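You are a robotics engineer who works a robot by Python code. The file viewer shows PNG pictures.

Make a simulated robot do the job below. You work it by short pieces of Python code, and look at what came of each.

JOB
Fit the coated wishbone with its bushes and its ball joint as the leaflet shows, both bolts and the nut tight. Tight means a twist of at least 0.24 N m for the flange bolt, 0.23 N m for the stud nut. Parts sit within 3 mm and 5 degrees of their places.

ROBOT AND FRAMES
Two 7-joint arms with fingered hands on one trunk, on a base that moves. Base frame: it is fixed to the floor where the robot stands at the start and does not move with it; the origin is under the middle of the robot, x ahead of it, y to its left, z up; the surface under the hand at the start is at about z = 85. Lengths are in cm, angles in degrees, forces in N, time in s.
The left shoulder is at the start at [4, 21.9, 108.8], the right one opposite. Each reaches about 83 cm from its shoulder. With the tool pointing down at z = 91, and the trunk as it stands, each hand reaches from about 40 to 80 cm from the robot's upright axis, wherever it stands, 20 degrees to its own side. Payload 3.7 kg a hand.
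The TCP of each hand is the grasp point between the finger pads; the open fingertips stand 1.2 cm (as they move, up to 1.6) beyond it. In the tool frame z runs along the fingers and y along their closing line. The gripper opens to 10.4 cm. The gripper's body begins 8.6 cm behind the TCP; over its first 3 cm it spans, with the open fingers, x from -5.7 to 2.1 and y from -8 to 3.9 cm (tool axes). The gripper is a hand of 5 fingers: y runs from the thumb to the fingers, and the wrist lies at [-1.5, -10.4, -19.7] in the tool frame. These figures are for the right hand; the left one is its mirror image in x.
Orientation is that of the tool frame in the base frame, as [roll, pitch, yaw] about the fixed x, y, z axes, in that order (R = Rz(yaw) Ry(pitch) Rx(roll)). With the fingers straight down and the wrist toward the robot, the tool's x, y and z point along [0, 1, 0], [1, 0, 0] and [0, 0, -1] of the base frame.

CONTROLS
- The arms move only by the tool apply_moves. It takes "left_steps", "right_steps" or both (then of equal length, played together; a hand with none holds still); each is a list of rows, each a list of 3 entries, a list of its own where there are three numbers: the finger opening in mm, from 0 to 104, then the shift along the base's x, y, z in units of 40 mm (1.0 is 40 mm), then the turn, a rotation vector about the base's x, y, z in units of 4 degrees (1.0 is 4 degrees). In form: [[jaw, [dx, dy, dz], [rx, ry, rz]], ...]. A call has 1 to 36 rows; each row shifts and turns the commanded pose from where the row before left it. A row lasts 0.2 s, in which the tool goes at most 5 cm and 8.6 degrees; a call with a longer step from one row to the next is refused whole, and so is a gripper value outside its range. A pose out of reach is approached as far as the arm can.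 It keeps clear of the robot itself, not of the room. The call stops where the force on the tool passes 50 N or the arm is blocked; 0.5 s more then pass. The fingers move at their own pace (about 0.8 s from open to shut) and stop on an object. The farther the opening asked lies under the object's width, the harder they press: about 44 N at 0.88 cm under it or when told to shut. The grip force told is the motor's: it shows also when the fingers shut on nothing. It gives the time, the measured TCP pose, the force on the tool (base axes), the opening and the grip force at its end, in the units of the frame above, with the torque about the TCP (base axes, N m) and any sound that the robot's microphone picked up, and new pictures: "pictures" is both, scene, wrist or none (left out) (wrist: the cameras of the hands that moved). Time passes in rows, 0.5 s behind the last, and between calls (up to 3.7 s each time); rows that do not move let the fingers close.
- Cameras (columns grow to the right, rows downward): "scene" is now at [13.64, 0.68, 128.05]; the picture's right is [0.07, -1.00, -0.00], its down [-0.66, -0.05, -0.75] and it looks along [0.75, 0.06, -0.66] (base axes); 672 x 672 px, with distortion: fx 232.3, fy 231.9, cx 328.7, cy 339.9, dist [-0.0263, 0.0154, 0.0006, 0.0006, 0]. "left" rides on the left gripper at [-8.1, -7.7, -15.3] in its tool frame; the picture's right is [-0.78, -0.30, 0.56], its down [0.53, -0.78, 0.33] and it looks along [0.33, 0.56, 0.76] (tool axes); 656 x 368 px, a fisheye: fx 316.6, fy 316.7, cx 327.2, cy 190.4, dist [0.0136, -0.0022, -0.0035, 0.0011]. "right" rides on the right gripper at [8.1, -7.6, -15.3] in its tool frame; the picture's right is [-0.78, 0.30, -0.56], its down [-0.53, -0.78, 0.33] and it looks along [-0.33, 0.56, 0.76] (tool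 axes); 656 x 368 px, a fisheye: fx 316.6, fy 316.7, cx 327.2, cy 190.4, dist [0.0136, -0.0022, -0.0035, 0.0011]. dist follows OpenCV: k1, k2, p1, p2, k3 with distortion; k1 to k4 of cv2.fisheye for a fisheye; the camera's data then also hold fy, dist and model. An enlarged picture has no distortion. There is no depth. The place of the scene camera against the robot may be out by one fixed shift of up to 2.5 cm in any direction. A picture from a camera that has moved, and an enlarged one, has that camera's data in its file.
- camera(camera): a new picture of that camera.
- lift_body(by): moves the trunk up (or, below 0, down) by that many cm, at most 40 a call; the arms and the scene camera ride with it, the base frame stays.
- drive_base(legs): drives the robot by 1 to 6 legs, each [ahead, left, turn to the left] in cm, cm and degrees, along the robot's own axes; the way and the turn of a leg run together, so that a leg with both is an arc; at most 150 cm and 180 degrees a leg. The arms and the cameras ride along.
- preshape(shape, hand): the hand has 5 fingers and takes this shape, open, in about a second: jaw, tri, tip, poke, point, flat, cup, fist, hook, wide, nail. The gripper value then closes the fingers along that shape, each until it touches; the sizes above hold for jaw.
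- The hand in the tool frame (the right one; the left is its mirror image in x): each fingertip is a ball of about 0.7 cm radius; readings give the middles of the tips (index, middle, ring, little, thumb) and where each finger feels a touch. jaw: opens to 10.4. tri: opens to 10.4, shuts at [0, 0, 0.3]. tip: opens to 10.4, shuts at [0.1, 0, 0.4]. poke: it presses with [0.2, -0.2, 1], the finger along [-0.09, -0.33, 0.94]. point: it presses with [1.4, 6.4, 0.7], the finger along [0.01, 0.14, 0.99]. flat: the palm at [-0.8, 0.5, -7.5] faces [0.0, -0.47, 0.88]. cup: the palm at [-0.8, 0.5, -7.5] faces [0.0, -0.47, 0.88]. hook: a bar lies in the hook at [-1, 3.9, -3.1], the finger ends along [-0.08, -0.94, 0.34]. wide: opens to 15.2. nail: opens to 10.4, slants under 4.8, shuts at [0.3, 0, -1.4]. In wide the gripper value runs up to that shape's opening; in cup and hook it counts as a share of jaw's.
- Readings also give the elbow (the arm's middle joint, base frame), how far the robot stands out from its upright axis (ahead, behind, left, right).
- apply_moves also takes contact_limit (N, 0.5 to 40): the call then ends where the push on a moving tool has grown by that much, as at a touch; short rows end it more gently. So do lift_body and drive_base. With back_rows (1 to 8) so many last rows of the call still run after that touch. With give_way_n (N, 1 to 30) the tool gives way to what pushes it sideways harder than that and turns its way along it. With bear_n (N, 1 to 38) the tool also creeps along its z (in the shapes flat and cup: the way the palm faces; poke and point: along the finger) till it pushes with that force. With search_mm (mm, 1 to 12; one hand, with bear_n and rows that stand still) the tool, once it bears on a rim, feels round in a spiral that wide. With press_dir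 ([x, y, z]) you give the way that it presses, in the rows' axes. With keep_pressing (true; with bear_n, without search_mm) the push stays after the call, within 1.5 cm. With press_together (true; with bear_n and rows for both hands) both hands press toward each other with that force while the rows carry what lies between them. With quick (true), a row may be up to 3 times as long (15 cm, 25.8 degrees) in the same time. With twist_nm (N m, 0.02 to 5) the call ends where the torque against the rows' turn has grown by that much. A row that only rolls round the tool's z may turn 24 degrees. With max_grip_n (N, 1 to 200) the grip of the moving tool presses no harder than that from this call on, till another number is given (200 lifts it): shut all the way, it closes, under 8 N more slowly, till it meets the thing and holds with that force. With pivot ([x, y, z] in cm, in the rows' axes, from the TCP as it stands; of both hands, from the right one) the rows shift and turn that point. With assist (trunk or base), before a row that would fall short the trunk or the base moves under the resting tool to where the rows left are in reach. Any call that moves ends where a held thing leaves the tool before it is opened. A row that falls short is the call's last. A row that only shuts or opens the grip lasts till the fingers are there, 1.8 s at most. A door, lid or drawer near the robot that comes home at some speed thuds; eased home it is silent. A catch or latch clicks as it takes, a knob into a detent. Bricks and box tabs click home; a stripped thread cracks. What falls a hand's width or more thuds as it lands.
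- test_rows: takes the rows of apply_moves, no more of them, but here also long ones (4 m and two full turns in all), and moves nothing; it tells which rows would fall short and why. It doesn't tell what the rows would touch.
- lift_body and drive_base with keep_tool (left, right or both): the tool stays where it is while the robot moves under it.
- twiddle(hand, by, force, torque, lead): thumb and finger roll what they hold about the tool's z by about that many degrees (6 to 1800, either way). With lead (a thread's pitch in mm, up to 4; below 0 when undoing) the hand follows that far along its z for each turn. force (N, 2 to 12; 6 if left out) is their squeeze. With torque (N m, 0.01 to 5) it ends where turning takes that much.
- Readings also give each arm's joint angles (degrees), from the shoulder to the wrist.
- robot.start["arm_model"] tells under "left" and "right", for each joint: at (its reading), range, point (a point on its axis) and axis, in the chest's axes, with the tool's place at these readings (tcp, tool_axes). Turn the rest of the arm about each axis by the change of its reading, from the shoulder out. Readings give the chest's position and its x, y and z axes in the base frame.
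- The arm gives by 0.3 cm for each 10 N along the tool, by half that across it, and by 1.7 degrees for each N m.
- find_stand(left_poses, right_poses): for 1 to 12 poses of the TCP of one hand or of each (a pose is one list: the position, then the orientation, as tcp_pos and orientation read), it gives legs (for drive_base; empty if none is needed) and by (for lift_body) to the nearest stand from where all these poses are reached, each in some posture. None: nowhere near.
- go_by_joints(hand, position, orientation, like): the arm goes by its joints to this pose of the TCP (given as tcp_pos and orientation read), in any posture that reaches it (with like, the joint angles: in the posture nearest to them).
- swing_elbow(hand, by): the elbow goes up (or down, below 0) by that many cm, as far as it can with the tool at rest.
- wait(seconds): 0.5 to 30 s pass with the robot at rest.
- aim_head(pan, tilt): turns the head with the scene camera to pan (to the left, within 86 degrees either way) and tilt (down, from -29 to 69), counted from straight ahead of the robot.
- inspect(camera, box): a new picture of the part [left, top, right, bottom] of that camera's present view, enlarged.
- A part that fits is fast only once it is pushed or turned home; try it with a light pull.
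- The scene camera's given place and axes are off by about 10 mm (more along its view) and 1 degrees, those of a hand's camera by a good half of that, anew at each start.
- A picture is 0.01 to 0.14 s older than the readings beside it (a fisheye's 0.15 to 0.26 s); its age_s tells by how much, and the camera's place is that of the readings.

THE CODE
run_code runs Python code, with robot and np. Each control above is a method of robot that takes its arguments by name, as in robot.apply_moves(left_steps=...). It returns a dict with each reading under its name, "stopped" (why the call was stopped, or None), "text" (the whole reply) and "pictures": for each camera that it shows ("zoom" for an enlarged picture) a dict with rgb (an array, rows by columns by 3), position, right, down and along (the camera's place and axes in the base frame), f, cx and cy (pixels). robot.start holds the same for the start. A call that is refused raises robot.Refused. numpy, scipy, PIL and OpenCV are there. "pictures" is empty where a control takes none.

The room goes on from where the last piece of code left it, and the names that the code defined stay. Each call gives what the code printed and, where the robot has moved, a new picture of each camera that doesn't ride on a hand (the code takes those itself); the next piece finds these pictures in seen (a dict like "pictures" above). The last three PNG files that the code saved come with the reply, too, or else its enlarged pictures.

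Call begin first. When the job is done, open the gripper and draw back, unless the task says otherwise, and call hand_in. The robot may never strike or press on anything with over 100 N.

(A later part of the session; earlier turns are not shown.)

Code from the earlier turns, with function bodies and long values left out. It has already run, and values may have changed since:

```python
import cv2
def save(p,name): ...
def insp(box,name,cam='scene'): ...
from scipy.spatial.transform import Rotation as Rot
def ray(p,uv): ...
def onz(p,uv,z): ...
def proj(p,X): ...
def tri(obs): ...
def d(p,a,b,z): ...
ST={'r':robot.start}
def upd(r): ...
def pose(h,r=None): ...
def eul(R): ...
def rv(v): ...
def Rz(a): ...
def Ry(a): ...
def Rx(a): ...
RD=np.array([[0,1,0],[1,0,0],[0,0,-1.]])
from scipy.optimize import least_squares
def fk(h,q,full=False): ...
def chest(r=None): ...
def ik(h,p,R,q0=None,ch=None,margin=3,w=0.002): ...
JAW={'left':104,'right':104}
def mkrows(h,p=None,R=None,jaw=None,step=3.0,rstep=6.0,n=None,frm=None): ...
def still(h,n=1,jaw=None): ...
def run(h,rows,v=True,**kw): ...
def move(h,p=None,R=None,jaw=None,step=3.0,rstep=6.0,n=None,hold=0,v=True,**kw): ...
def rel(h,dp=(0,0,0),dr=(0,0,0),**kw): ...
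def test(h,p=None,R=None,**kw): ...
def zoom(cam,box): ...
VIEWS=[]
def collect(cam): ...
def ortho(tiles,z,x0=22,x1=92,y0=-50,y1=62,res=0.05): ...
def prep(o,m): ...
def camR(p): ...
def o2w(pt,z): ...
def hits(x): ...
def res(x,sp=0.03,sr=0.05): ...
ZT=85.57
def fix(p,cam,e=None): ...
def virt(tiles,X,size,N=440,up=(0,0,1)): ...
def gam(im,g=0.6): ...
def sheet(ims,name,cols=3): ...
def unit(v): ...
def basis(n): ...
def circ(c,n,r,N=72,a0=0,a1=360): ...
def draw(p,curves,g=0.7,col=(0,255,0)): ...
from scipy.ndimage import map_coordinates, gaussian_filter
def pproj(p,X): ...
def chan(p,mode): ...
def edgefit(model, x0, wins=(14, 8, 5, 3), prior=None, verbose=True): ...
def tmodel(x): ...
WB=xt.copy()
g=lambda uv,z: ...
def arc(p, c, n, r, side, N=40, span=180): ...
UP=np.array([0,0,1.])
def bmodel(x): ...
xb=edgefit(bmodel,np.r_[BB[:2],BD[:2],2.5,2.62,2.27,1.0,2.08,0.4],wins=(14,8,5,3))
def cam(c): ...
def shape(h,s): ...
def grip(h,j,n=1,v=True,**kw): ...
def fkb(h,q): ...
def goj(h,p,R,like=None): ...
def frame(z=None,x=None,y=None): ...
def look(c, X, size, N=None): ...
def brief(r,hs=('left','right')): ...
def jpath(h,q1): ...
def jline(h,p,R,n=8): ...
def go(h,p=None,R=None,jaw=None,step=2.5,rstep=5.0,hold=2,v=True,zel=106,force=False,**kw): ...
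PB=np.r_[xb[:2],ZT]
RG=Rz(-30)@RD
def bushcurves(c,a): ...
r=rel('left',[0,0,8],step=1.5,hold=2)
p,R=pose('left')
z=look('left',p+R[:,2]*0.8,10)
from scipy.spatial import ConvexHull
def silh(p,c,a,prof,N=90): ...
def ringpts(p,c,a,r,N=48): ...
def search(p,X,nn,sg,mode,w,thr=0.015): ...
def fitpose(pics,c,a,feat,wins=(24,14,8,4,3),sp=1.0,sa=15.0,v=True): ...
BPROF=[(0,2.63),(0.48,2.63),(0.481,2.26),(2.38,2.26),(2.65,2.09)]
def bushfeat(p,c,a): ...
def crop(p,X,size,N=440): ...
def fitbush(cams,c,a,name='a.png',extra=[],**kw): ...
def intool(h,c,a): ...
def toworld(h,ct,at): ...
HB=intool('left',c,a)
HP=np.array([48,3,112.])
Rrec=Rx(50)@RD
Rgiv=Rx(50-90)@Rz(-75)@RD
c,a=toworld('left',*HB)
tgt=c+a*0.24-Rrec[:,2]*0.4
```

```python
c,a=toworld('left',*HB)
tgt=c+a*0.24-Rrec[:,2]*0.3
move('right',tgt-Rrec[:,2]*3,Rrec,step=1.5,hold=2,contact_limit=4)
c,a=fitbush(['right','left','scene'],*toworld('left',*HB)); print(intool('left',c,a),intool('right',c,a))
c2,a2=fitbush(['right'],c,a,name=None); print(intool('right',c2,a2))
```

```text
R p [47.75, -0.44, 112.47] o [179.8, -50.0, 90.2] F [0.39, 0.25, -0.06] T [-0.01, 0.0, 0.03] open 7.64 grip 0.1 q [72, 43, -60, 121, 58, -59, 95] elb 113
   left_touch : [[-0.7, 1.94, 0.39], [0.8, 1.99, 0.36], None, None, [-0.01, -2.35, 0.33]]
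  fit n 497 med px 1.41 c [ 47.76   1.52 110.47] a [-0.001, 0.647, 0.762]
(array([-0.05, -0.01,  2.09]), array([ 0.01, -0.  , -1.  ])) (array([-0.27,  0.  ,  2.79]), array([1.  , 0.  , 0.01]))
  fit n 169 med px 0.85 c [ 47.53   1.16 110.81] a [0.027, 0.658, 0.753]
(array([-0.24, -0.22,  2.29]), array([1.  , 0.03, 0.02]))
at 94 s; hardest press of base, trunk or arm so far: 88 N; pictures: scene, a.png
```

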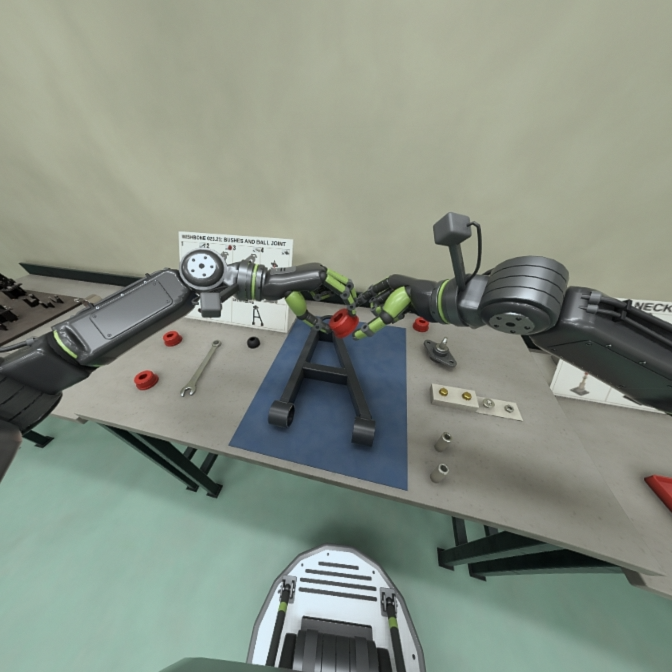

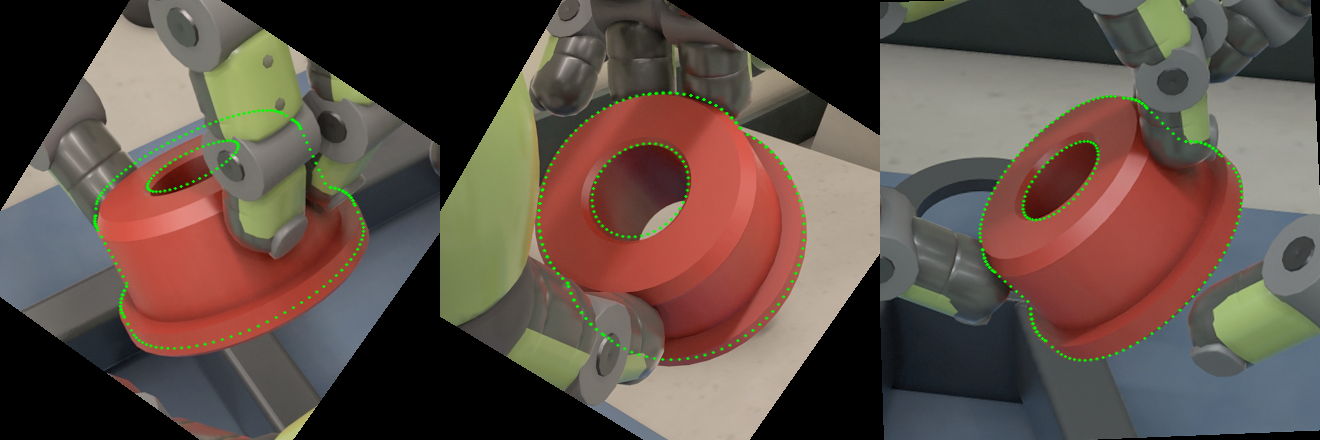

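```python
p,R=pose('right')
move('right',p+R@np.array([-0.11,-0.03,2.45]),Rrec,step=0.8,hold=2,contact_limit=3)
grip('right',60,v=False)
r=grip('right',40,max_grip_n=12); brief(r,'left')
c,a=fitbush(['right','left','scene'],*toworld('left',*HB)); print(intool('left',c,a),intool('right',c,a))
```

```text
R p [47.39, 1.37, 111.01] o [-179.7, -49.8, 89.5] F [0.39, 0.22, 0.02] T [0.0, -0.02, 0.0] open 7.64 grip 0.2 q [70, 40, -62, 121, 53, -60, 98] elb 112
   left_touch : [[-0.69, 1.89, 0.48], [0.83, 1.99, 0.43], None, None, [-0.02, -2.36, 0.24]]
R p [47.45, 1.36, 111.05] o [-179.9, -50.1, 89.6] F [0.56, 0.11, 0.5] T [0.01, 0.02, 0.04] open 4.17 grip 12.3 q [70, 40, -62, 121, 53, -60, 98] elb 113
   left_touch : [[-0.75, 1.91, 0.32], [0.83, 2.03, 0.37], None, None, [0.01, -2.38, 0.28]]
   right_touch : [[-0.03, 2.73, 0.48], None, None, None, [0.04, -1.86, 0.39]]
   tips [[0.08, 2.99, 0.4], [-0.95, -0.43, -5.23], [-2.5, -0.71, -6.02], [-3.57, -0.81, -6.6], [0.09, -2.31, 0.33]]
L p [47.64, 2.92, 111.93] o [140.8, 9.3, 11.5] F [-0.32, -0.12, -0.89] T [0.0, 0.0, -0.04] open 3.57 grip 15.3 q [70, 47, -63, 100, 128, -42, -40] elb 113
   left_touch : [[-0.75, 1.91, 0.32], [0.83, 2.03, 0.37], None, None, [0.01, -2.38, 0.28]]
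   right_touch : [[-0.03, 2.73, 0.48], None, None, None, [0.04, -1.86, 0.39]]
  fit n 474 med px 1.28 c [ 47.8    1.41 110.31] a [0.002, 0.667, 0.745]
(array([0.12, 0.14, 2.21]), array([ 0.01, -0.03, -1.  ])) (array([-0.53,  0.35,  0.52]), array([ 1.  , -0.  ,  0.03]))
at 99 s; hardest press of base, trunk or arm so far: 88 N; pictures: scene, a.png
```

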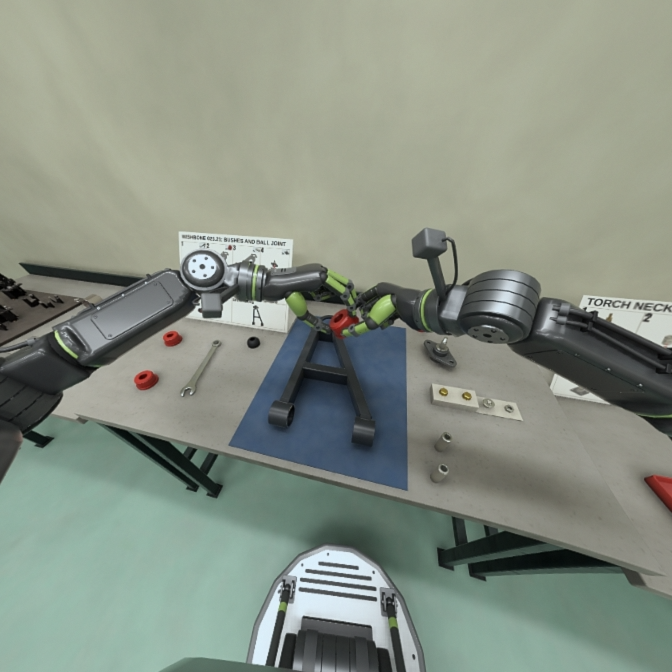

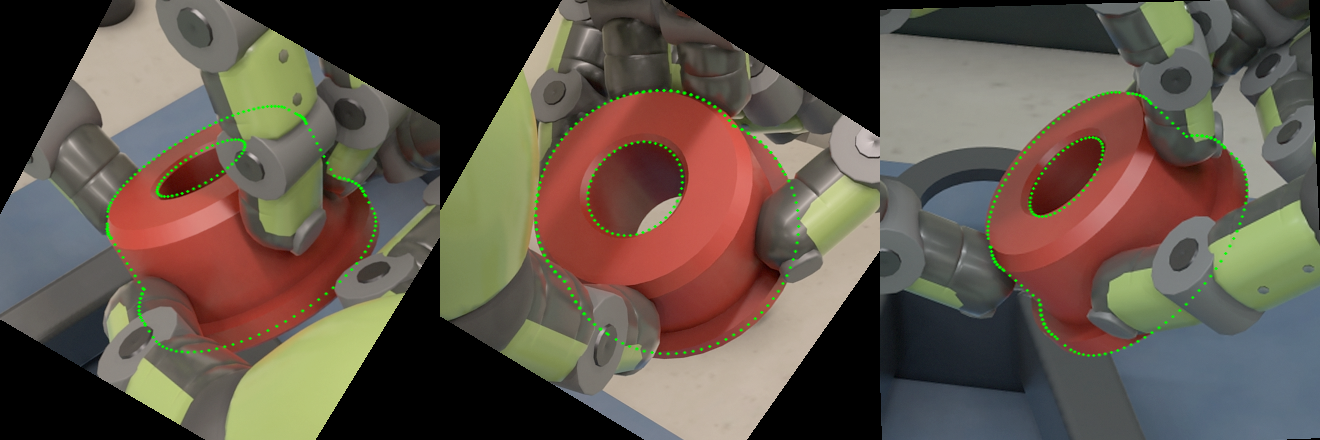

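```python
grip('right',30,max_grip_n=22)
grip('left',66,n=1)
p,R=pose('left'); move('left',p-R[:,2]*7,R,step=1.2,hold=2,contact_limit=4)
c,a=fitbush(['right','left','scene'],c,a); print(intool('right',c,a)); HB=intool('right',c,a)
c2,a2=fitbush(['right'],c,a,name='b.png'); print(intool('right',c2,a2)); print(ST['r']['right_fingertips'])
```

```text
R p [47.36, 1.36, 111.18] o [180.0, -50.1, 89.9] F [0.26, 1.25, 3.62] T [-0.03, -0.01, 0.03] open 3.73 grip 22.0 q [70, 40, -62, 121, 54, -60, 98] elb 113
   left_touch : [[-0.57, 1.9, 0.44], [0.79, 2.08, 0.39], None, None, [0.08, -2.36, 0.3]]
   right_touch : [[0.01, 2.64, 0.55], None, None, None, [-0.02, -1.88, 0.45]]
   tips [[-0.01, 2.89, 0.42], [-0.92, -0.15, -5.85], [-2.45, -0.59, -6.35], [-3.72, -0.69, -6.95], [0.05, -2.2, 0.33]]
L p [47.66, 2.95, 111.93] o [140.7, 9.2, 11.5] F [-0.2, -0.58, -0.88] T [0.0, 0.0, 0.04] open 6.63 grip 0.1 q [70, 47, -63, 100, 128, -42, -40] elb 113
   right_touch : [[-0.06, 2.58, 0.54], None, None, None, [-0.25, -1.95, 0.42]]
   tips [[-0.85, 4.01, 0.35], [0.84, 4.13, 0.46], [2.49, -0.57, -5.86], [3.58, -0.78, -6.41], [0.04, -4.17, 0.34]]
L p [47.86, 7.32, 117.52] o [140.7, 9.2, 11.5] F [-0.15, 0.32, 0.24] T [0.0, 0.0, -0.02] open 6.63 grip 0.1 q [74, 51, -57, 98, 132, -50, -38] elb 116
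   right_touch : [[-0.06, 2.64, 0.47], None, None, None, [0.06, -1.79, 0.31]]
  fit n 470 med px 0.93 c [ 47.91   1.47 109.88] a [-0.005, 0.634, 0.773]
(array([-0.79,  0.47,  0.77]), array([ 1.  , -0.01, -0.01]))
  fit n 190 med px 0.53 c [ 47.68   1.07 110.17] a [-0.017, 0.671, 0.741]
(array([-0.82,  0.25,  0.28]), array([ 1.  , -0.02,  0.04]))
[[-0.05, 2.94, 0.42], [-0.9, -0.34, -5.85], [-2.51, -0.48, -6.66], [-3.73, -0.51, -7.08], [0.04, -2.23, 0.27]]
at 105 s; hardest press of base, trunk or arm so far: 88 N; pictures: scene, a.png, b.png
```

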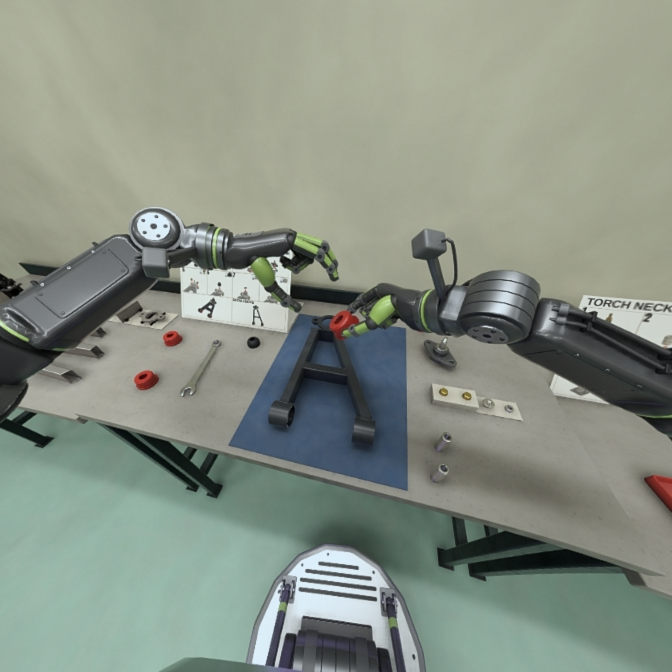

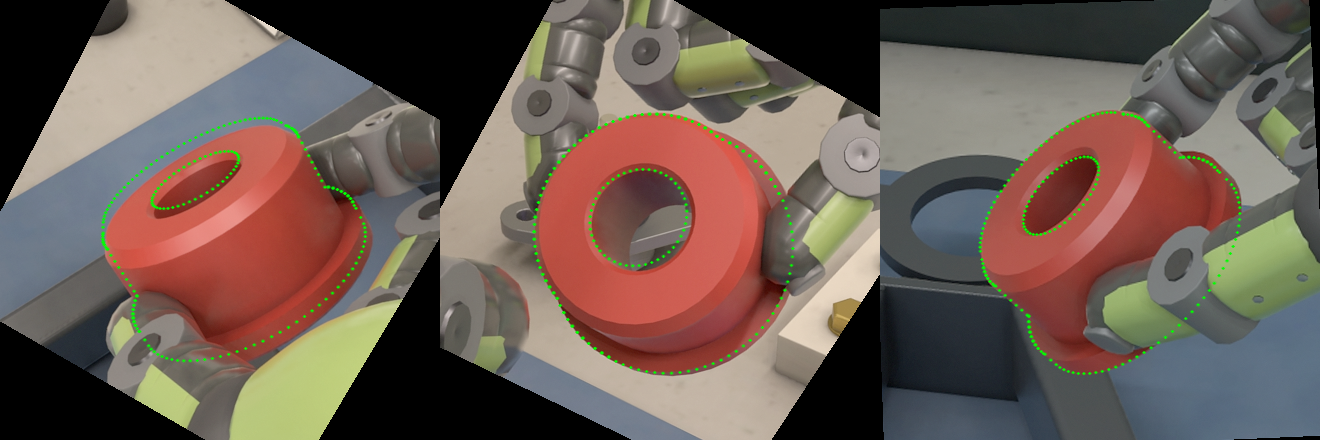

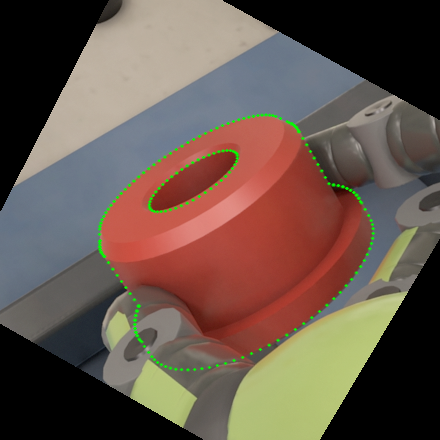

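```python
def tubes(W=None):
    W=WB if W is None else W; n=Rz(W[3])@np.array([0,1.,0]); return W[:3].copy(),W[:3]-n*W[4],n
def align(a_from,a_to):
    a_from,a_to=unit(a_from),unit(a_to); v=np.cross(a_from,a_to); s=np.linalg.norm(v)
    return np.eye(3) if s<1e-9 else Rot.from_rotvec(v/s*np.arctan2(s,a_from@a_to)).as_matrix()
def toolfor(ct,at,c,a,R0):
    R=align(R0@at,a)@R0; return c-R@ct,R
go('left',[48,30,110],Rz(-30)@RD,v=False)
HB=(np.array([-0.85,0.33,0.36]),unit([1,-0.015,0.015]))
cL,cR,nT=tubes()
mouth=cR-nT*2.2
p,R=toolfor(*HB,mouth-nT*(2.65+1.5),nT,Rz(WB[3])@RD)
print(jline('right',p+[0,0,8],R,4).round(0))
go('right',p+[0,0,9],R)
move('right',p,R,step=1.5,hold=2,contact_limit=4)
def tubefeat(p,c,a):
    X,nn=silh(p,c,a,[(-2.2,2.74),(-2.14,2.8),(2.14,2.8),(2.2,2.74)]); k=X[:,2]>ZT+1.0
    out=[(X[k],nn[k],1,'b')]; v=unit(p['position']-c)@a
    if abs(v)>0.2:
        e=c+a*2.2*np.sign(v); X,nn=ringpts(p,e,a,2.4); out.append((X,nn,1,'g'))
    return out
c,a=toworld('right',*HB)
pics=[crop(look(k,mouth-nT*0.3,14),mouth-nT*0.3,14,640) for k in ('right','scene')]
sheet([draw(p,[f[0] for f in bushfeat(p,c,a)+tubefeat(p,cR,nT)]) for p in pics],'a.png',2)
```

```text
[[  72.   41.  -66.  126.   51.  -70.   98.    0.    0.  114.]
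 [  75.   41.  -72.  131.   49.  -82.  100.    0.    0.  114.]
 [  76.   38.  -78.  135.   46.  -94.  102.    0.    0.  115.]
 [  77.   34.  -87.  136.   44. -106.  104.    0.    0.  115.]]
R p [37.45, -8.66, 97.83] o [-179.6, -0.9, 81.1] F [0.07, -0.42, 0.13] T [0.0, 0.0, -0.01] open 3.76 grip 9.5 q [80, 34, -87, 137, 47, -105, 106] elb 116
   right_touch : [[-0.13, 2.51, 0.52], None, None, None, [-0.09, -1.8, 0.39]]
R p [37.71, -8.74, 88.98] o [-179.8, -0.8, 80.4] F [0.34, -0.36, 0.06] T [0.0, -0.01, -0.02] open 3.76 grip 10.3 q [71, 34, -98, 131, 30, -98, 108] elb 112
   right_touch : [[-0.13, 2.55, 0.51], None, None, None, [-0.15, -1.8, 0.37]]
at 118 s; hardest press of base, trunk or arm so far: 88 N; pictures: scene, a.png
```

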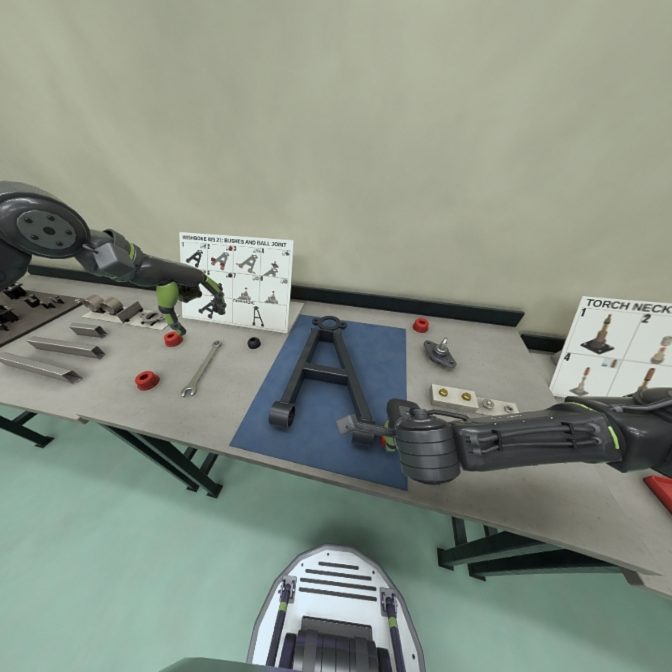

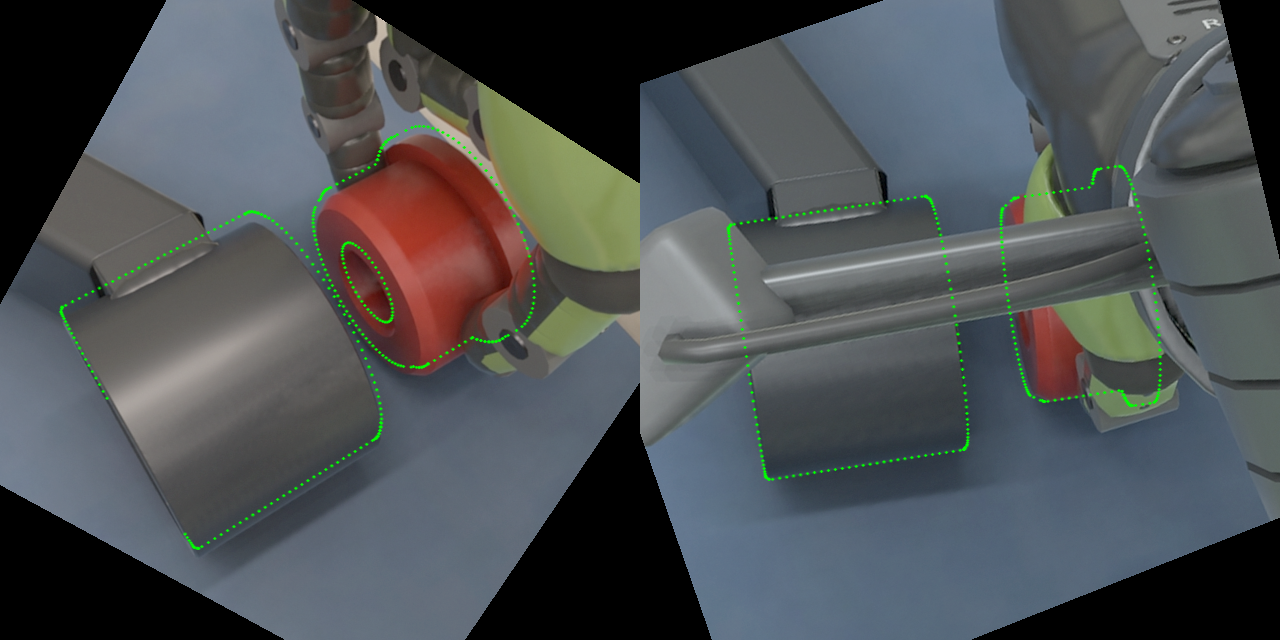

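```python
go('left',[50,20,101],Rz(-62)@RD)
def shifted(p,d): q=dict(p); q['position']=p['position']+d; return q
def fitshift(p,c,a,feat,wins=(20,10,5,3),sp=0.15,v=True):
    # shift of the camera that makes a known part fit
    d=np.zeros(3)
    for w in wins:
        T=[]
        for X,nn,sg,mode in feat(shifted(p,d),c,a):
            q,ok=search(shifted(p,d),X,nn,sg,mode,w,thr=0.008); T.append((X[ok],q[ok],nn[ok]))
        f=lambda d: np.concatenate([((pproj(shifted(p,d),X)-q)*nn).sum(1) for X,q,nn in T]+[d/sp*2])
        s=least_squares(f,d,loss='cauchy',f_scale=max(0.8,w/6)); d=s.x
    if v: print('  shift',p.get('cam',''),d,'n',len(s.fun),'med %.2f'%np.median(np.abs(s.fun)))
    return shifted(p,d)
def relbush(cams,ctube,n,c,a,name='a.png'):
    mid=(ctube+c+a*1.3)/2
    pics=[fitshift(crop(look(k,mid,13),mid,13,560),ctube,n,tubefeat) for k in cams]
    c,a=fitpose(pics,c,a,bushfeat)
    sheet([cv2.resize(draw(p,[f[0] for f in bushfeat(p,c,a)+tubefeat(p,ctube,n)]),(440,440),interpolation=cv2.INTER_AREA) for p in pics],name,len(pics))
    s=np.sign(a@n); e=c+a*2.65-(ctube-n*s*2.2); u=np.cross(n,UP)
    print('  tip offset: fwd %.2f up %.2f depth %.2f | axis dev fwd %.1f up %.1f deg'%(e@u,e[2],e@n*s,np.degrees(a@u),np.degrees(a[2])))
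    return c,a
c,a=relbush(['right','left','scene'],cR,nT,*toworld('right',*HB)); print(intool('right',c,a))
```

```text
L p [50.08, 19.92, 101.05] o [-179.9, 0.4, 27.9] F [0.02, 0.38, 0.21] T [0.02, -0.01, -0.04] open 6.63 grip 0.1 q [82, 57, -78, 98, 101, -62, -24] elb 118
   right_touch : [[-0.15, 2.61, 0.48], None, None, None, [-0.16, -1.84, 0.42]]
  shift  [-0.4   0.09  0.71] n 101 med 0.82
  shift  [-0.04  0.21  0.03] n 169 med 0.82
  shift  [-0.44  0.1   0.77] n 102 med 0.68
  fit n 290 med px 1.21 c [ 37.93 -10.02  88.31] a [0.11, 0.992, 0.059]
  tip offset: fwd 0.23 up -0.15 depth -1.99 | axis dev fwd -2.0 up 3.4 deg
(array([-1.23,  0.4 ,  0.68]), array([ 1.  , -0.06, -0.04]))
at 120 s; hardest press of base, trunk or arm so far: 88 N; pictures: scene, a.png
```

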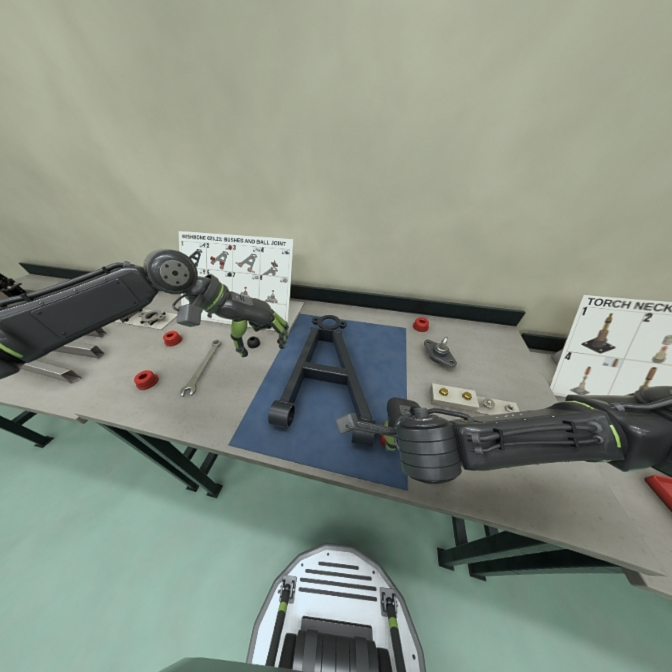

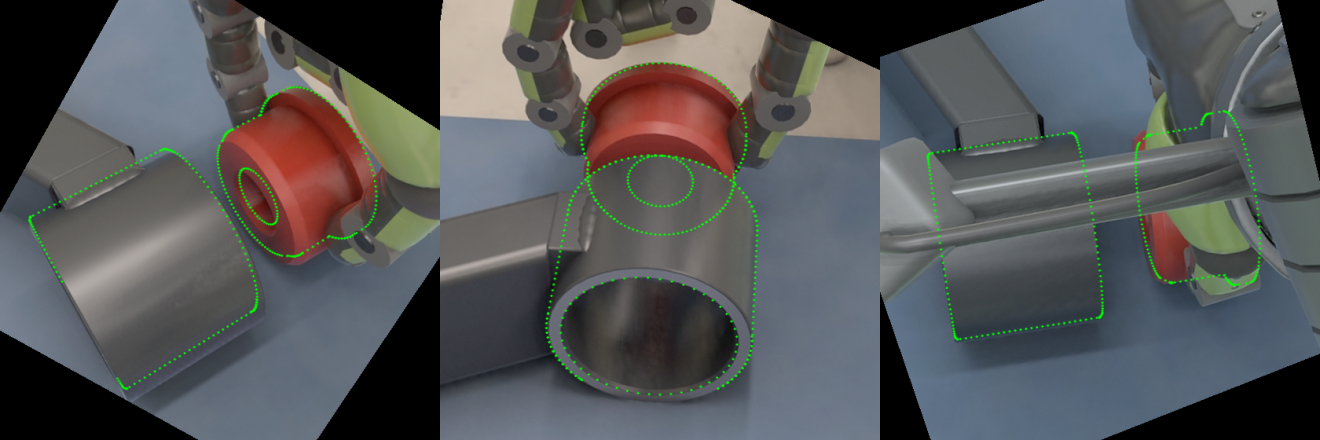

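```python
def tubefeat(p,c,a):
    X,nn=silh(p,c,a,[(-2.2,2.74),(-2.14,2.8),(2.14,2.8),(2.2,2.74)]); k=X[:,2]>ZT+1.0
    out=[(X[k],nn[k],0,'g')]; v=unit(p['position']-c)@a
    if abs(v)>0.2:
        e=c+a*2.2*np.sign(v); X,nn=ringpts(p,e,a,2.4); out.append((X,nn,1,'g'))
    return out
def fitshift(p,c,a,feat,wins=(14,8,5,3),sp=0.15,v=True):
    d=np.zeros(3); al=unit(c-p['position'])
    for w in wins:
        T=[]
        for X,nn,sg,mode in feat(shifted(p,d),c,a):
            q,ok=search(shifted(p,d),X,nn,sg,mode,w,thr=0.008); T.append((X[ok],q[ok],nn[ok]))
        f=lambda d: np.concatenate([((pproj(shifted(p,d),X)-q)*nn).sum(1) for X,q,nn in T]+[d/sp*2])
        u1,u2=basis(al); g=lambda e: f(e[0]*u1+e[1]*u2)
        s=least_squares(g,[d@u1,d@u2],loss='cauchy',f_scale=max(0.8,w/6)); d=s.x[0]*u1+s.x[1]*u2
    if v: print('  shift',d,'n',len(s.fun),'med %.2f'%np.median(np.abs(s.fun)))
    return shifted(p,d)
c,a=relbush(['right','left','scene'],cR,nT,*toworld('right',*HB)); print(intool('right',c,a))
```

```text
shift [ 0.16 -0.14  0.1 ] n 148 med 0.94
  shift [-0.03  0.1  -0.09] n 220 med 0.49
  shift [ 0.01 -0.01  0.01] n 130 med 0.54
  fit n 308 med px 0.58 c [37.93 -9.72 88.64] a [0.159, 0.987, -0.01]
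  tip offset: fwd 0.32 up 0.00 depth -1.69 | axis dev fwd 0.8 up -0.6 deg
(array([-0.93,  0.34,  0.36]), array([ 1.  , -0.01,  0.03]))
at 120 s; hardest press of base, trunk or arm so far: 88 N; pictures: a.png
```

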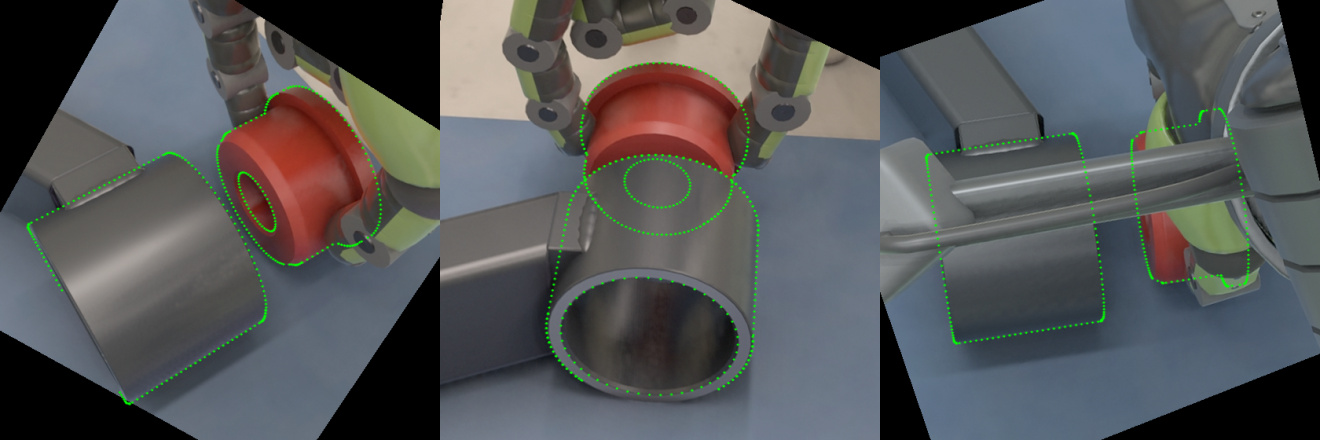

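```python
def correct(h,c,a,ctube,n,depth,**kw):
    s=np.sign(a@n); tip=c+a*2.65; goal=ctube-n*s*2.2+n*s*depth
    p,R=pose(h); dR=align(a,n*s); 
    r=move(h,goal+dR@(p-tip),dR@R,step=0.5,hold=2,contact_limit=3,**kw); return r
HB=intool('right',c,a)
correct('right',c,a,cR,nT,-0.45)
c,a=relbush(['right','left','scene'],cR,nT,*toworld('right',*HB)); print(intool('right',c,a))
```

```text
R p [37.61, -7.38, 89.05] o [179.9, -1.3, 81.1] F [0.31, -0.21, -0.47] T [-0.01, 0.01, 0.03] open 3.76 grip 9.7 q [71, 31, -98, 131, 30, -99, 108] elb 111
   right_touch : [[-0.13, 2.61, 0.45], None, None, None, [-0.13, -1.88, 0.49]]
  shift [ 0.02 -0.03  0.02] n 152 med 0.76
  shift [ 0.    0.09 -0.08] n 215 med 0.51
  shift [ 0.    0.01 -0.  ] n 142 med 0.64
  fit n 223 med px 0.78 c [37.79 -8.32 88.63] a [0.131, 0.991, -0.037]
  tip offset: fwd -0.09 up -0.08 depth -0.33 | axis dev fwd -0.9 up -2.1 deg
(array([-0.91,  0.33,  0.4 ]), array([ 1.  , -0.02,  0.06]))
at 122 s; hardest press of base, trunk or arm so far: 88 N; pictures: scene, a.png
```

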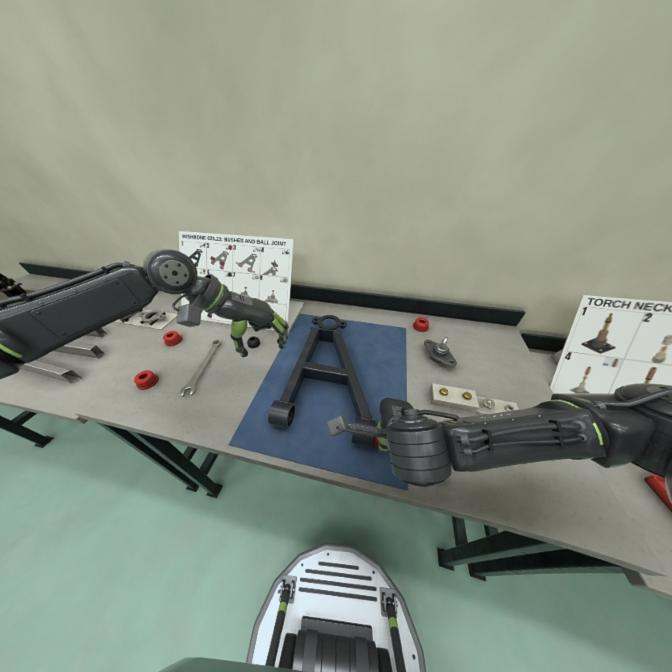

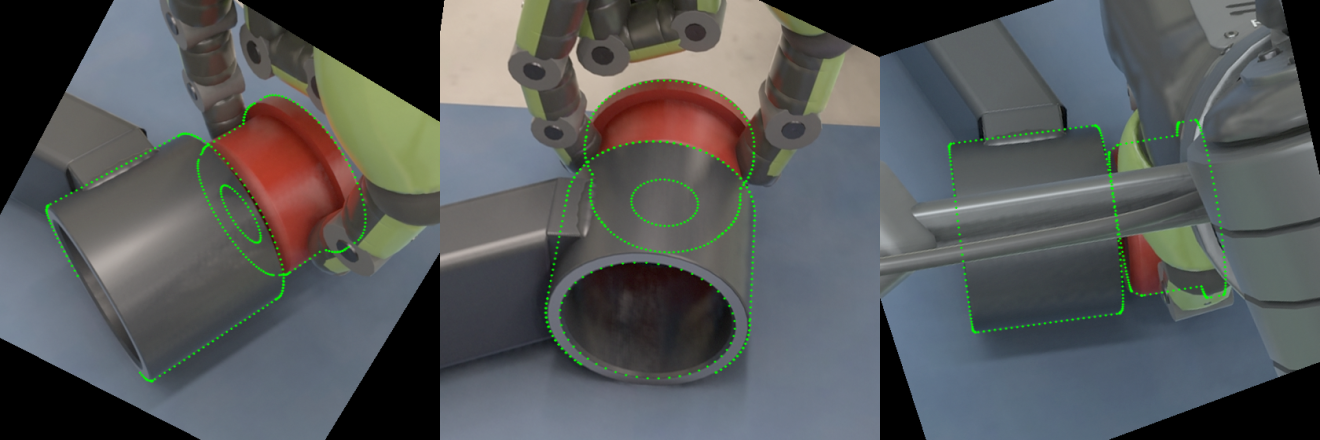

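```python
def F(h,r=None): r=r or ST['r']; return np.array(r.get(h+'_mean force',r[h+'_ft_force']))
def feed(h,dirv,total,stepsz=0.2,fmax=5,v=True):
    dirv=unit(dirv); p0=pose(h)[0]; u1,u2=basis(dirv)
    for k in range(int(round(total/stepsz))):
        r=run(h,[[float(JAW[h]),(dirv*stepsz/4).tolist(),[0,0,0]]]+still(h,3),v=False)
        f=F(h); d=pose(h)[0]-p0
        if v: print('  d %.2f (%.2f %.2f) F %.1f (%.1f %.1f) T'%(d@dirv,d@u1,d@u2,f@dirv,f@u1,f@u2),r[h+'_ft_torque'],'grip',r[h+'_grip_force'],r[h+'_opening'],[ (k,r[k]) for k in r if 'sound' in k or 'heard' in k])
        if np.linalg.norm(f)>fmax or r.get('stopped'): break
    return r
rel('right',np.cross(nT,UP)*0.05+UP*0.04,v=False)
r=feed('right',nT,1.6)
print(r['text'][-600:])
c,a=relbush(['right','left','scene'],cR,nT,*toworld('right',*HB)); print(intool('right',c,a))
```

```text
d 0.22 (-0.17 -0.11) F -0.1 (0.1 -0.1) T [-0.01, 0.01, 0.0] grip 10.3 3.76 []
  d 0.48 (-0.19 -0.13) F 0.1 (-0.0 -0.1) T [-0.03, -0.02, 0.0] grip 9.4 3.76 []
  d 0.71 (-0.05 0.02) F 0.2 (-0.1 -0.3) T [-0.01, 0.0, -0.02] grip 10.3 3.76 []
  d 0.85 (-0.01 -0.06) F 0.1 (0.4 -0.1) T [-0.02, 0.0, -0.02] grip 10.2 3.76 []
  d 0.98 (-0.05 0.04) F -0.7 (0.9 0.2) T [-0.01, 0.01, -0.02] grip 9.7 3.76 []
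  d 1.24 (0.06 -0.02) F -0.6 (0.4 0.2) T [0.02, 0.0, 0.02] grip 10.4 3.77 []
  d 1.26 (0.01 0.06) F -2.1 (0.3 0.1) T [0.01, 0.03, 0.05] grip 14.4 3.82 []
  d 1.55 (-0.17 0.02) F -3.4 (0.3 -0.1) T [0.02, -0.03, -0.02] grip 21.9 3.66 []
1, -7.08], [-0.11, -2.09, 0.22]]
right_touch: [[0.03, 2.74, 0.56], -, -, -, [-0.11, -1.83, 0.33]]
right_joint angles: [71.1, 28.3, -97.9, 128.9, 31.0, -99.8, 109.3]
right_elbow: [31.04, -35.32, 110.91]
right joints allow a turn about the tool's z of: [60.0, -80.0]
trunk travel left (down, up): [-44.0, 3.1]
robot x, y, heading: [0.07, -0.28, -0.0]
stands out: [56.6, 31.3, 54.5, 41.5]
chest position: [0.38, -0.02, 120.4]
chest axes: [[1.0, -0.0001, -0.0024], [0.0001, 1.0, -0.0003], [0.0024, 0.0003, 1.0]]
head pan, tilt: [4.2, 41.0]
hardest press of base, trunk or arm so far: 88 N
stops so far: 1
  shift [ 0.24 -0.12  0.15] n 208 med 0.59
  shift [ 0.    0.08 -0.07] n 216 med 0.67
  shift [-0.03  0.01 -0.01] n 129 med 1.28
  fit n 155 med px 0.69 c [37.98 -7.   88.73] a [0.142, 0.989, -0.028]
  tip offset: fwd -0.08 up 0.05 depth 1.01 | axis dev fwd -0.2 up -1.6 deg
(array([-1.11,  0.49,  0.3 ]), array([ 1.  , -0.01,  0.05]))
at 130 s; hardest press of base, trunk or arm so far: 88 N; pictures: scene, a.png
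```

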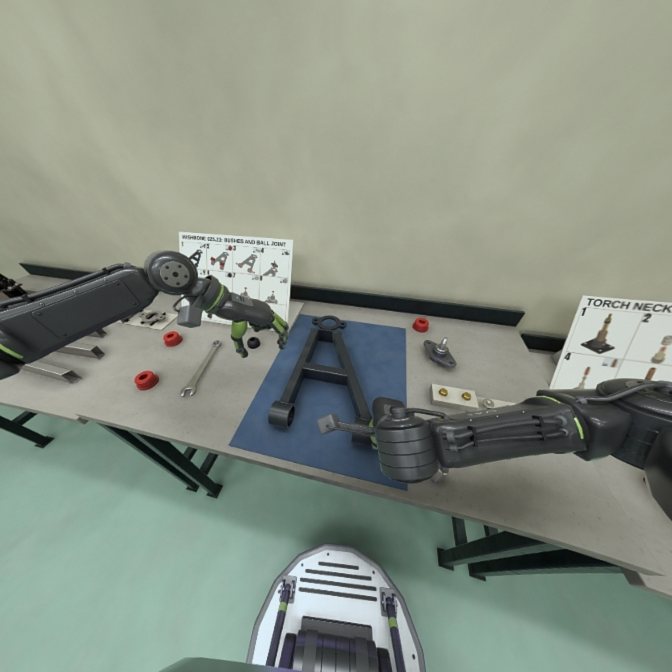

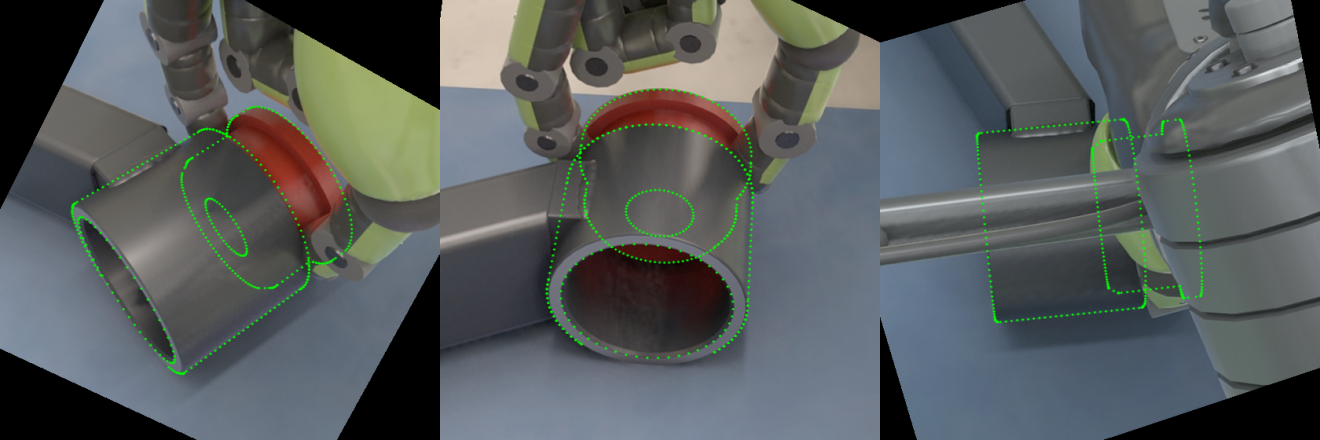

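```python
rel('right',-nT*0.12,v=False)
grip('right',48,v=False); grip('right',66)
c,a=relbush(['right','left','scene'],cR,nT,c,a); print(intool('right',c,a))
```

```text
R p [37.66, -5.79, 89.09] o [179.9, -1.3, 81.1] F [0.06, -0.05, 0.43] T [0.02, 0.01, 0.0] open 6.89 grip 0.0 q [71, 28, -98, 129, 31, -100, 109] elb 111
   tips [[0.01, 4.15, 0.37], [-0.86, -0.37, -4.68], [-2.43, -0.66, -5.52], [-3.6, -0.75, -6.12], [-0.02, -4.09, 0.31]]
  shift [ 0.24 -0.11  0.15] n 208 med 0.84
  shift [-0.    0.08 -0.08] n 222 med 0.55
  shift [-0.05  0.02 -0.03] n 123 med 0.95
  fit n 173 med px 0.25 c [38.07 -7.08 88.59] a [0.118, 0.993, 0.03]
  tip offset: fwd -0.04 up 0.06 depth 0.94 | axis dev fwd -1.6 up 1.7 deg
(array([-1.22,  0.6 ,  0.47]), array([ 1.  , -0.04, -0.01]))
at 136 s; hardest press of base, trunk or arm so far: 88 N; pictures: scene, a.png
```

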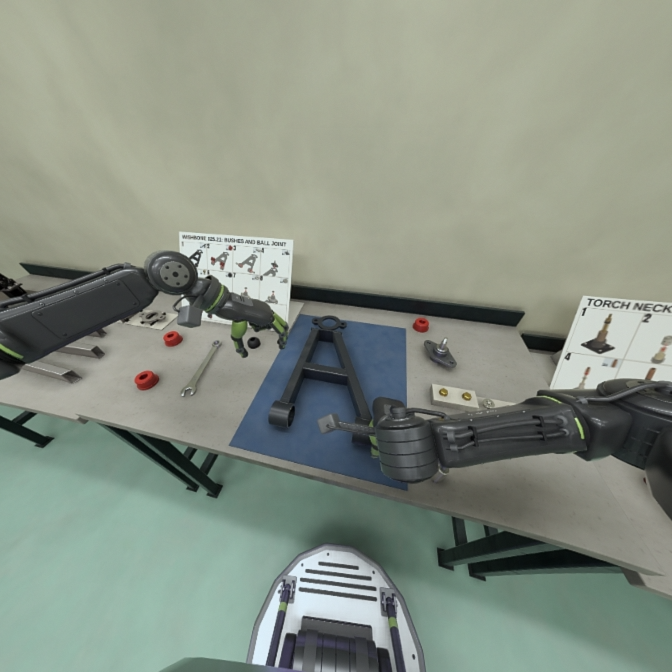

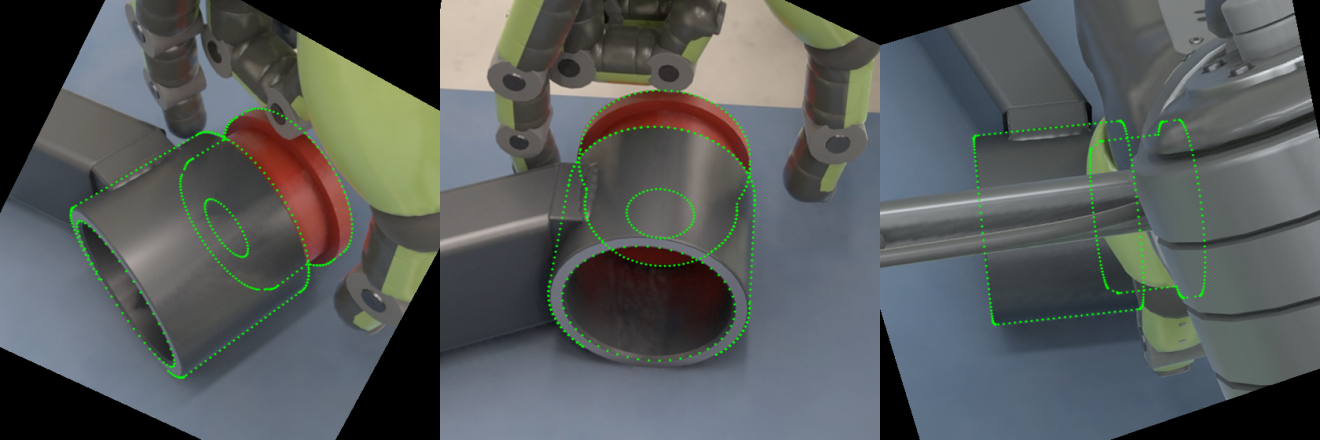

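```python
uF=np.cross(nT,UP)
rel('right',-nT*2.5+uF*0.4-UP*0.1,step=0.8,v=False,contact_limit=3)
grip('right',20)
r=feed('right',nT,2.8,stepsz=0.25,fmax=6)
c,a=relbush(['right','left','scene'],cR,nT,cR-nT*(2.2+0.48),nT)
```

```text
R p [37.83, -8.35, 88.84] o [179.9, -1.3, 81.1] F [0.04, -0.09, -0.13] T [0.02, -0.01, -0.01] open 1.73 grip 0.0 q [71, 34, -98, 131, 30, -97, 108] elb 111
   tips [[0.09, 1.67, 0.41], [-0.86, -0.37, -4.68], [-2.43, -0.66, -5.52], [-3.6, -0.75, -6.12], [0.02, -1.85, 0.23]]
  d 0.29 (-0.03 0.05) F -0.1 (0.0 -0.2) T [0.01, 0.0, 0.01] grip 0.0 1.76 []
  d 0.46 (-0.04 0.11) F -0.4 (0.0 0.1) T [-0.01, 0.0, 0.01] grip 0.0 1.78 []
  d 0.67 (-0.03 -0.01) F 0.1 (-0.2 0.2) T [0.01, 0.03, -0.04] grip 0.1 1.83 []
  d 0.99 (-0.05 0.13) F -0.1 (-0.0 -0.2) T [-0.02, -0.02, -0.04] grip 0.1 1.83 []
  d 1.26 (0.01 -0.05) F -0.1 (0.6 0.2) T [-0.01, 0.0, 0.0] grip 0.0 1.83 []
  d 1.49 (0.04 0.13) F 0.2 (-0.1 0.1) T [-0.01, -0.01, -0.01] grip 0.1 1.83 []
  d 1.61 (-0.02 0.05) F -2.1 (-0.2 -0.3) T [0.01, 0.0, 0.03] grip 0.0 2.14 []
  d 1.73 (0.10 0.10) F -5.6 (-0.2 1.2) T [0.05, 0.01, 0.02] grip 0.1 1.89 [('heard', 'snap')]
  d 1.94 (0.03 -0.03) F -9.5 (0.0 1.5) T [0.03, 0.05, 0.02] grip 0.0 2.21 []
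  shift [ 0.11 -0.26  0.14] n 205 med 0.70
  shift [ 0.08 -0.05  0.05] n 219 med 0.42
  shift [-0.   -0.06  0.  ] n 144 med 0.75
  fit n 191 med px 0.98 c [38.18 -5.97 88.53] a [0.156, 0.988, 0.006]
  tip offset: fwd 0.02 up -0.07 depth 2.06 | axis dev fwd 0.6 up 0.4 deg
at 147 s; hardest press of base, trunk or arm so far: 88 N; pictures: scene, a.png
```

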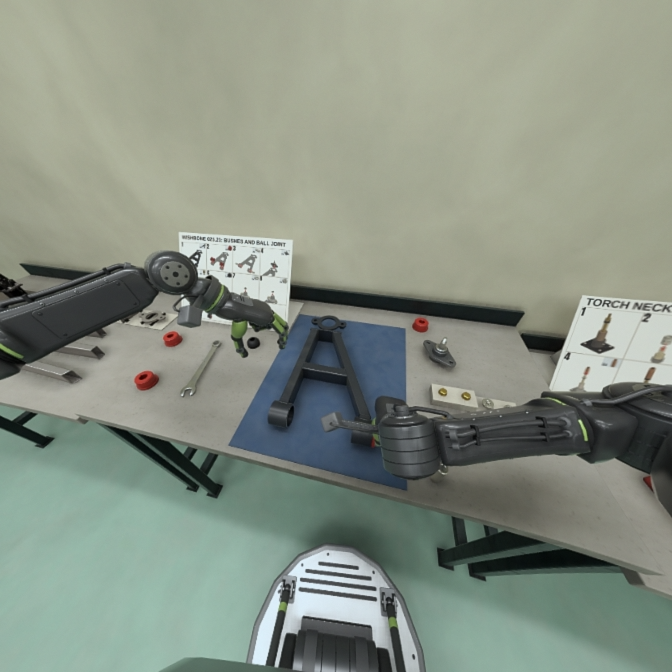

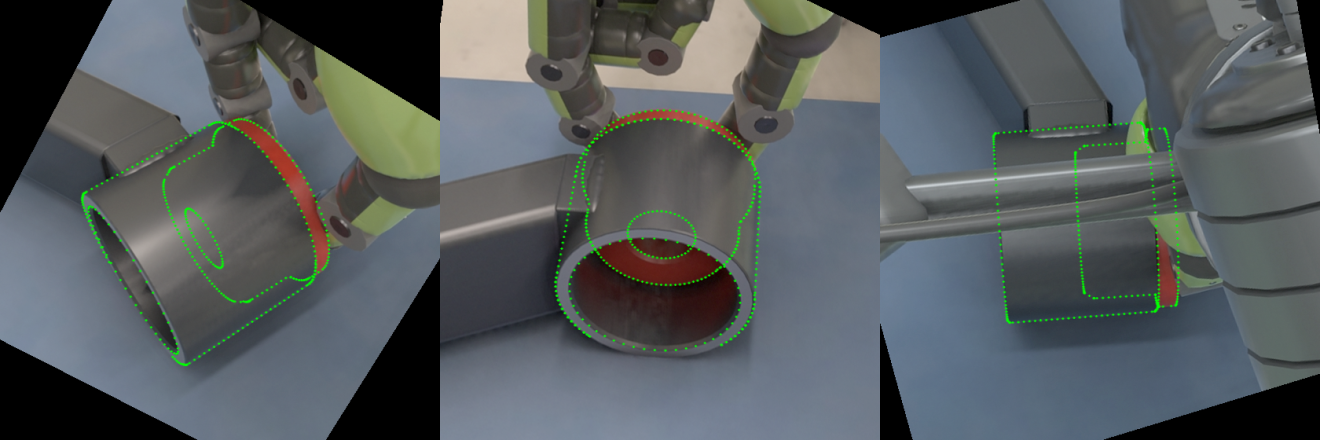

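```python
rel('right',-nT*1.2,step=0.6,v=False); rel('right',[0,0,10],v=False)
go('right',[47,-14,114],Rx(30)@RD,jaw=76)
def fitstanding(pics,c,feat,wins=(24,14,8,4,3),v=True):
    c=np.array(c,float)
    for w in wins:
        T=[]
        for p in pics:
            for X,nn,sg,mode in feat(p,c,UP):
                q,ok=search(p,X,nn,sg,mode,w)
                if ok.any(): T.append((p,X[ok]-c,q[ok],nn[ok]))
        f=lambda x: np.concatenate([((pproj(p,c+np.r_[x,0]+X)-q)*nn).sum(1) for p,X,q,nn in T])
        s=least_squares(f,np.zeros(2),loss='cauchy',f_scale=max(0.8,w/6)); c=c+np.r_[s.x,0]
    if v: print('  standing at',c,'n',len(s.fun),'med %.2f'%np.median(np.abs(s.fun)))
    return c
PA=fitstanding([virt(VIEWS[7]['ft'],[49.3,56,87],9)],[49.3,56,ZT],bushfeat,wins=(40,24,14,8,4))
PC=fitstanding([virt(VIEWS[7]['ft'],[66.2,58.6,87],9)],[66.2,58.6,ZT],bushfeat,wins=(40,24,14,8,4))
PD=np.r_[xb[2:4],ZT]
for yaw in (-30,0,20,40):
    print(yaw,[np.round(t,0) for t in ik('left',PA+[0,0,2.1],Rz(yaw)@RD)[:3]],[np.round(t,0) for t in ik('left',PC+[0,0,2.1],Rz(yaw)@RD)[:3]],[np.round(t,0) for t in ik('right',PD+[0,0,2.1],Rz(-yaw)@RD)[:3]])
```

```text
R p [46.96, -14.05, 114.18] o [179.7, -30.4, 89.9] F [0.27, -0.21, 0.09] T [-0.03, 0.0, 0.02] open 7.62 grip 0.0 q [88, 60, -67, 121, 78, -67, 73] elb 121
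  standing at [49.46 56.24 85.57] n 207 med 0.44
  standing at [66.29 58.74 85.57] n 206 med 0.58
-30 [array([ 57.,  70., -68.,  53., 121., -55., -64.]), np.float64(0.0), np.float64(0.0)] [array([ 72.,  40., -61.,   8., 108., -51., -78.]), np.float64(4.0), np.float64(14.0)] [array([ 75.,  10., -67.,   8.,  93., -37., -46.]), np.float64(4.0), np.float64(12.0)]
0 [array([ 66.,  78., -85.,  73.,  97., -34., -10.]), np.float64(0.0), np.float64(0.0)] [array([ 72.,  38., -62.,   8.,  96., -41., -44.]), np.float64(2.0), np.float64(7.0)] [array([ 76.,   7., -76.,   8.,  73., -33.,   3.]), np.float64(3.0), np.float64(8.0)]
20 [array([ 64.,  79., -84.,  81.,  67., -38.,  35.]), np.float64(0.0), np.float64(0.0)] [array([ 74.,  36., -73.,   8.,  89., -38., -13.]), np.float64(1.0), np.float64(4.0)] [array([ 76.,   4., -86.,   8.,  62., -36.,  37.]), np.float64(3.0), np.float64(8.0)]
40 [array([ 63.,  76., -80.,  84.,  50., -51.,  65.]), np.float64(0.0), np.float64(0.0)] [array([ 75.,  33., -80.,   8.,  73., -39.,  22.]), np.float64(1.0), np.float64(3.0)] [array([ 76.,   2., -85.,   8.,  48., -44.,  63.]), np.float64(3.0), np.float64(10.0)]
at 153 s; hardest press of base, trunk or arm so far: 88 N; pictures: scene
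```

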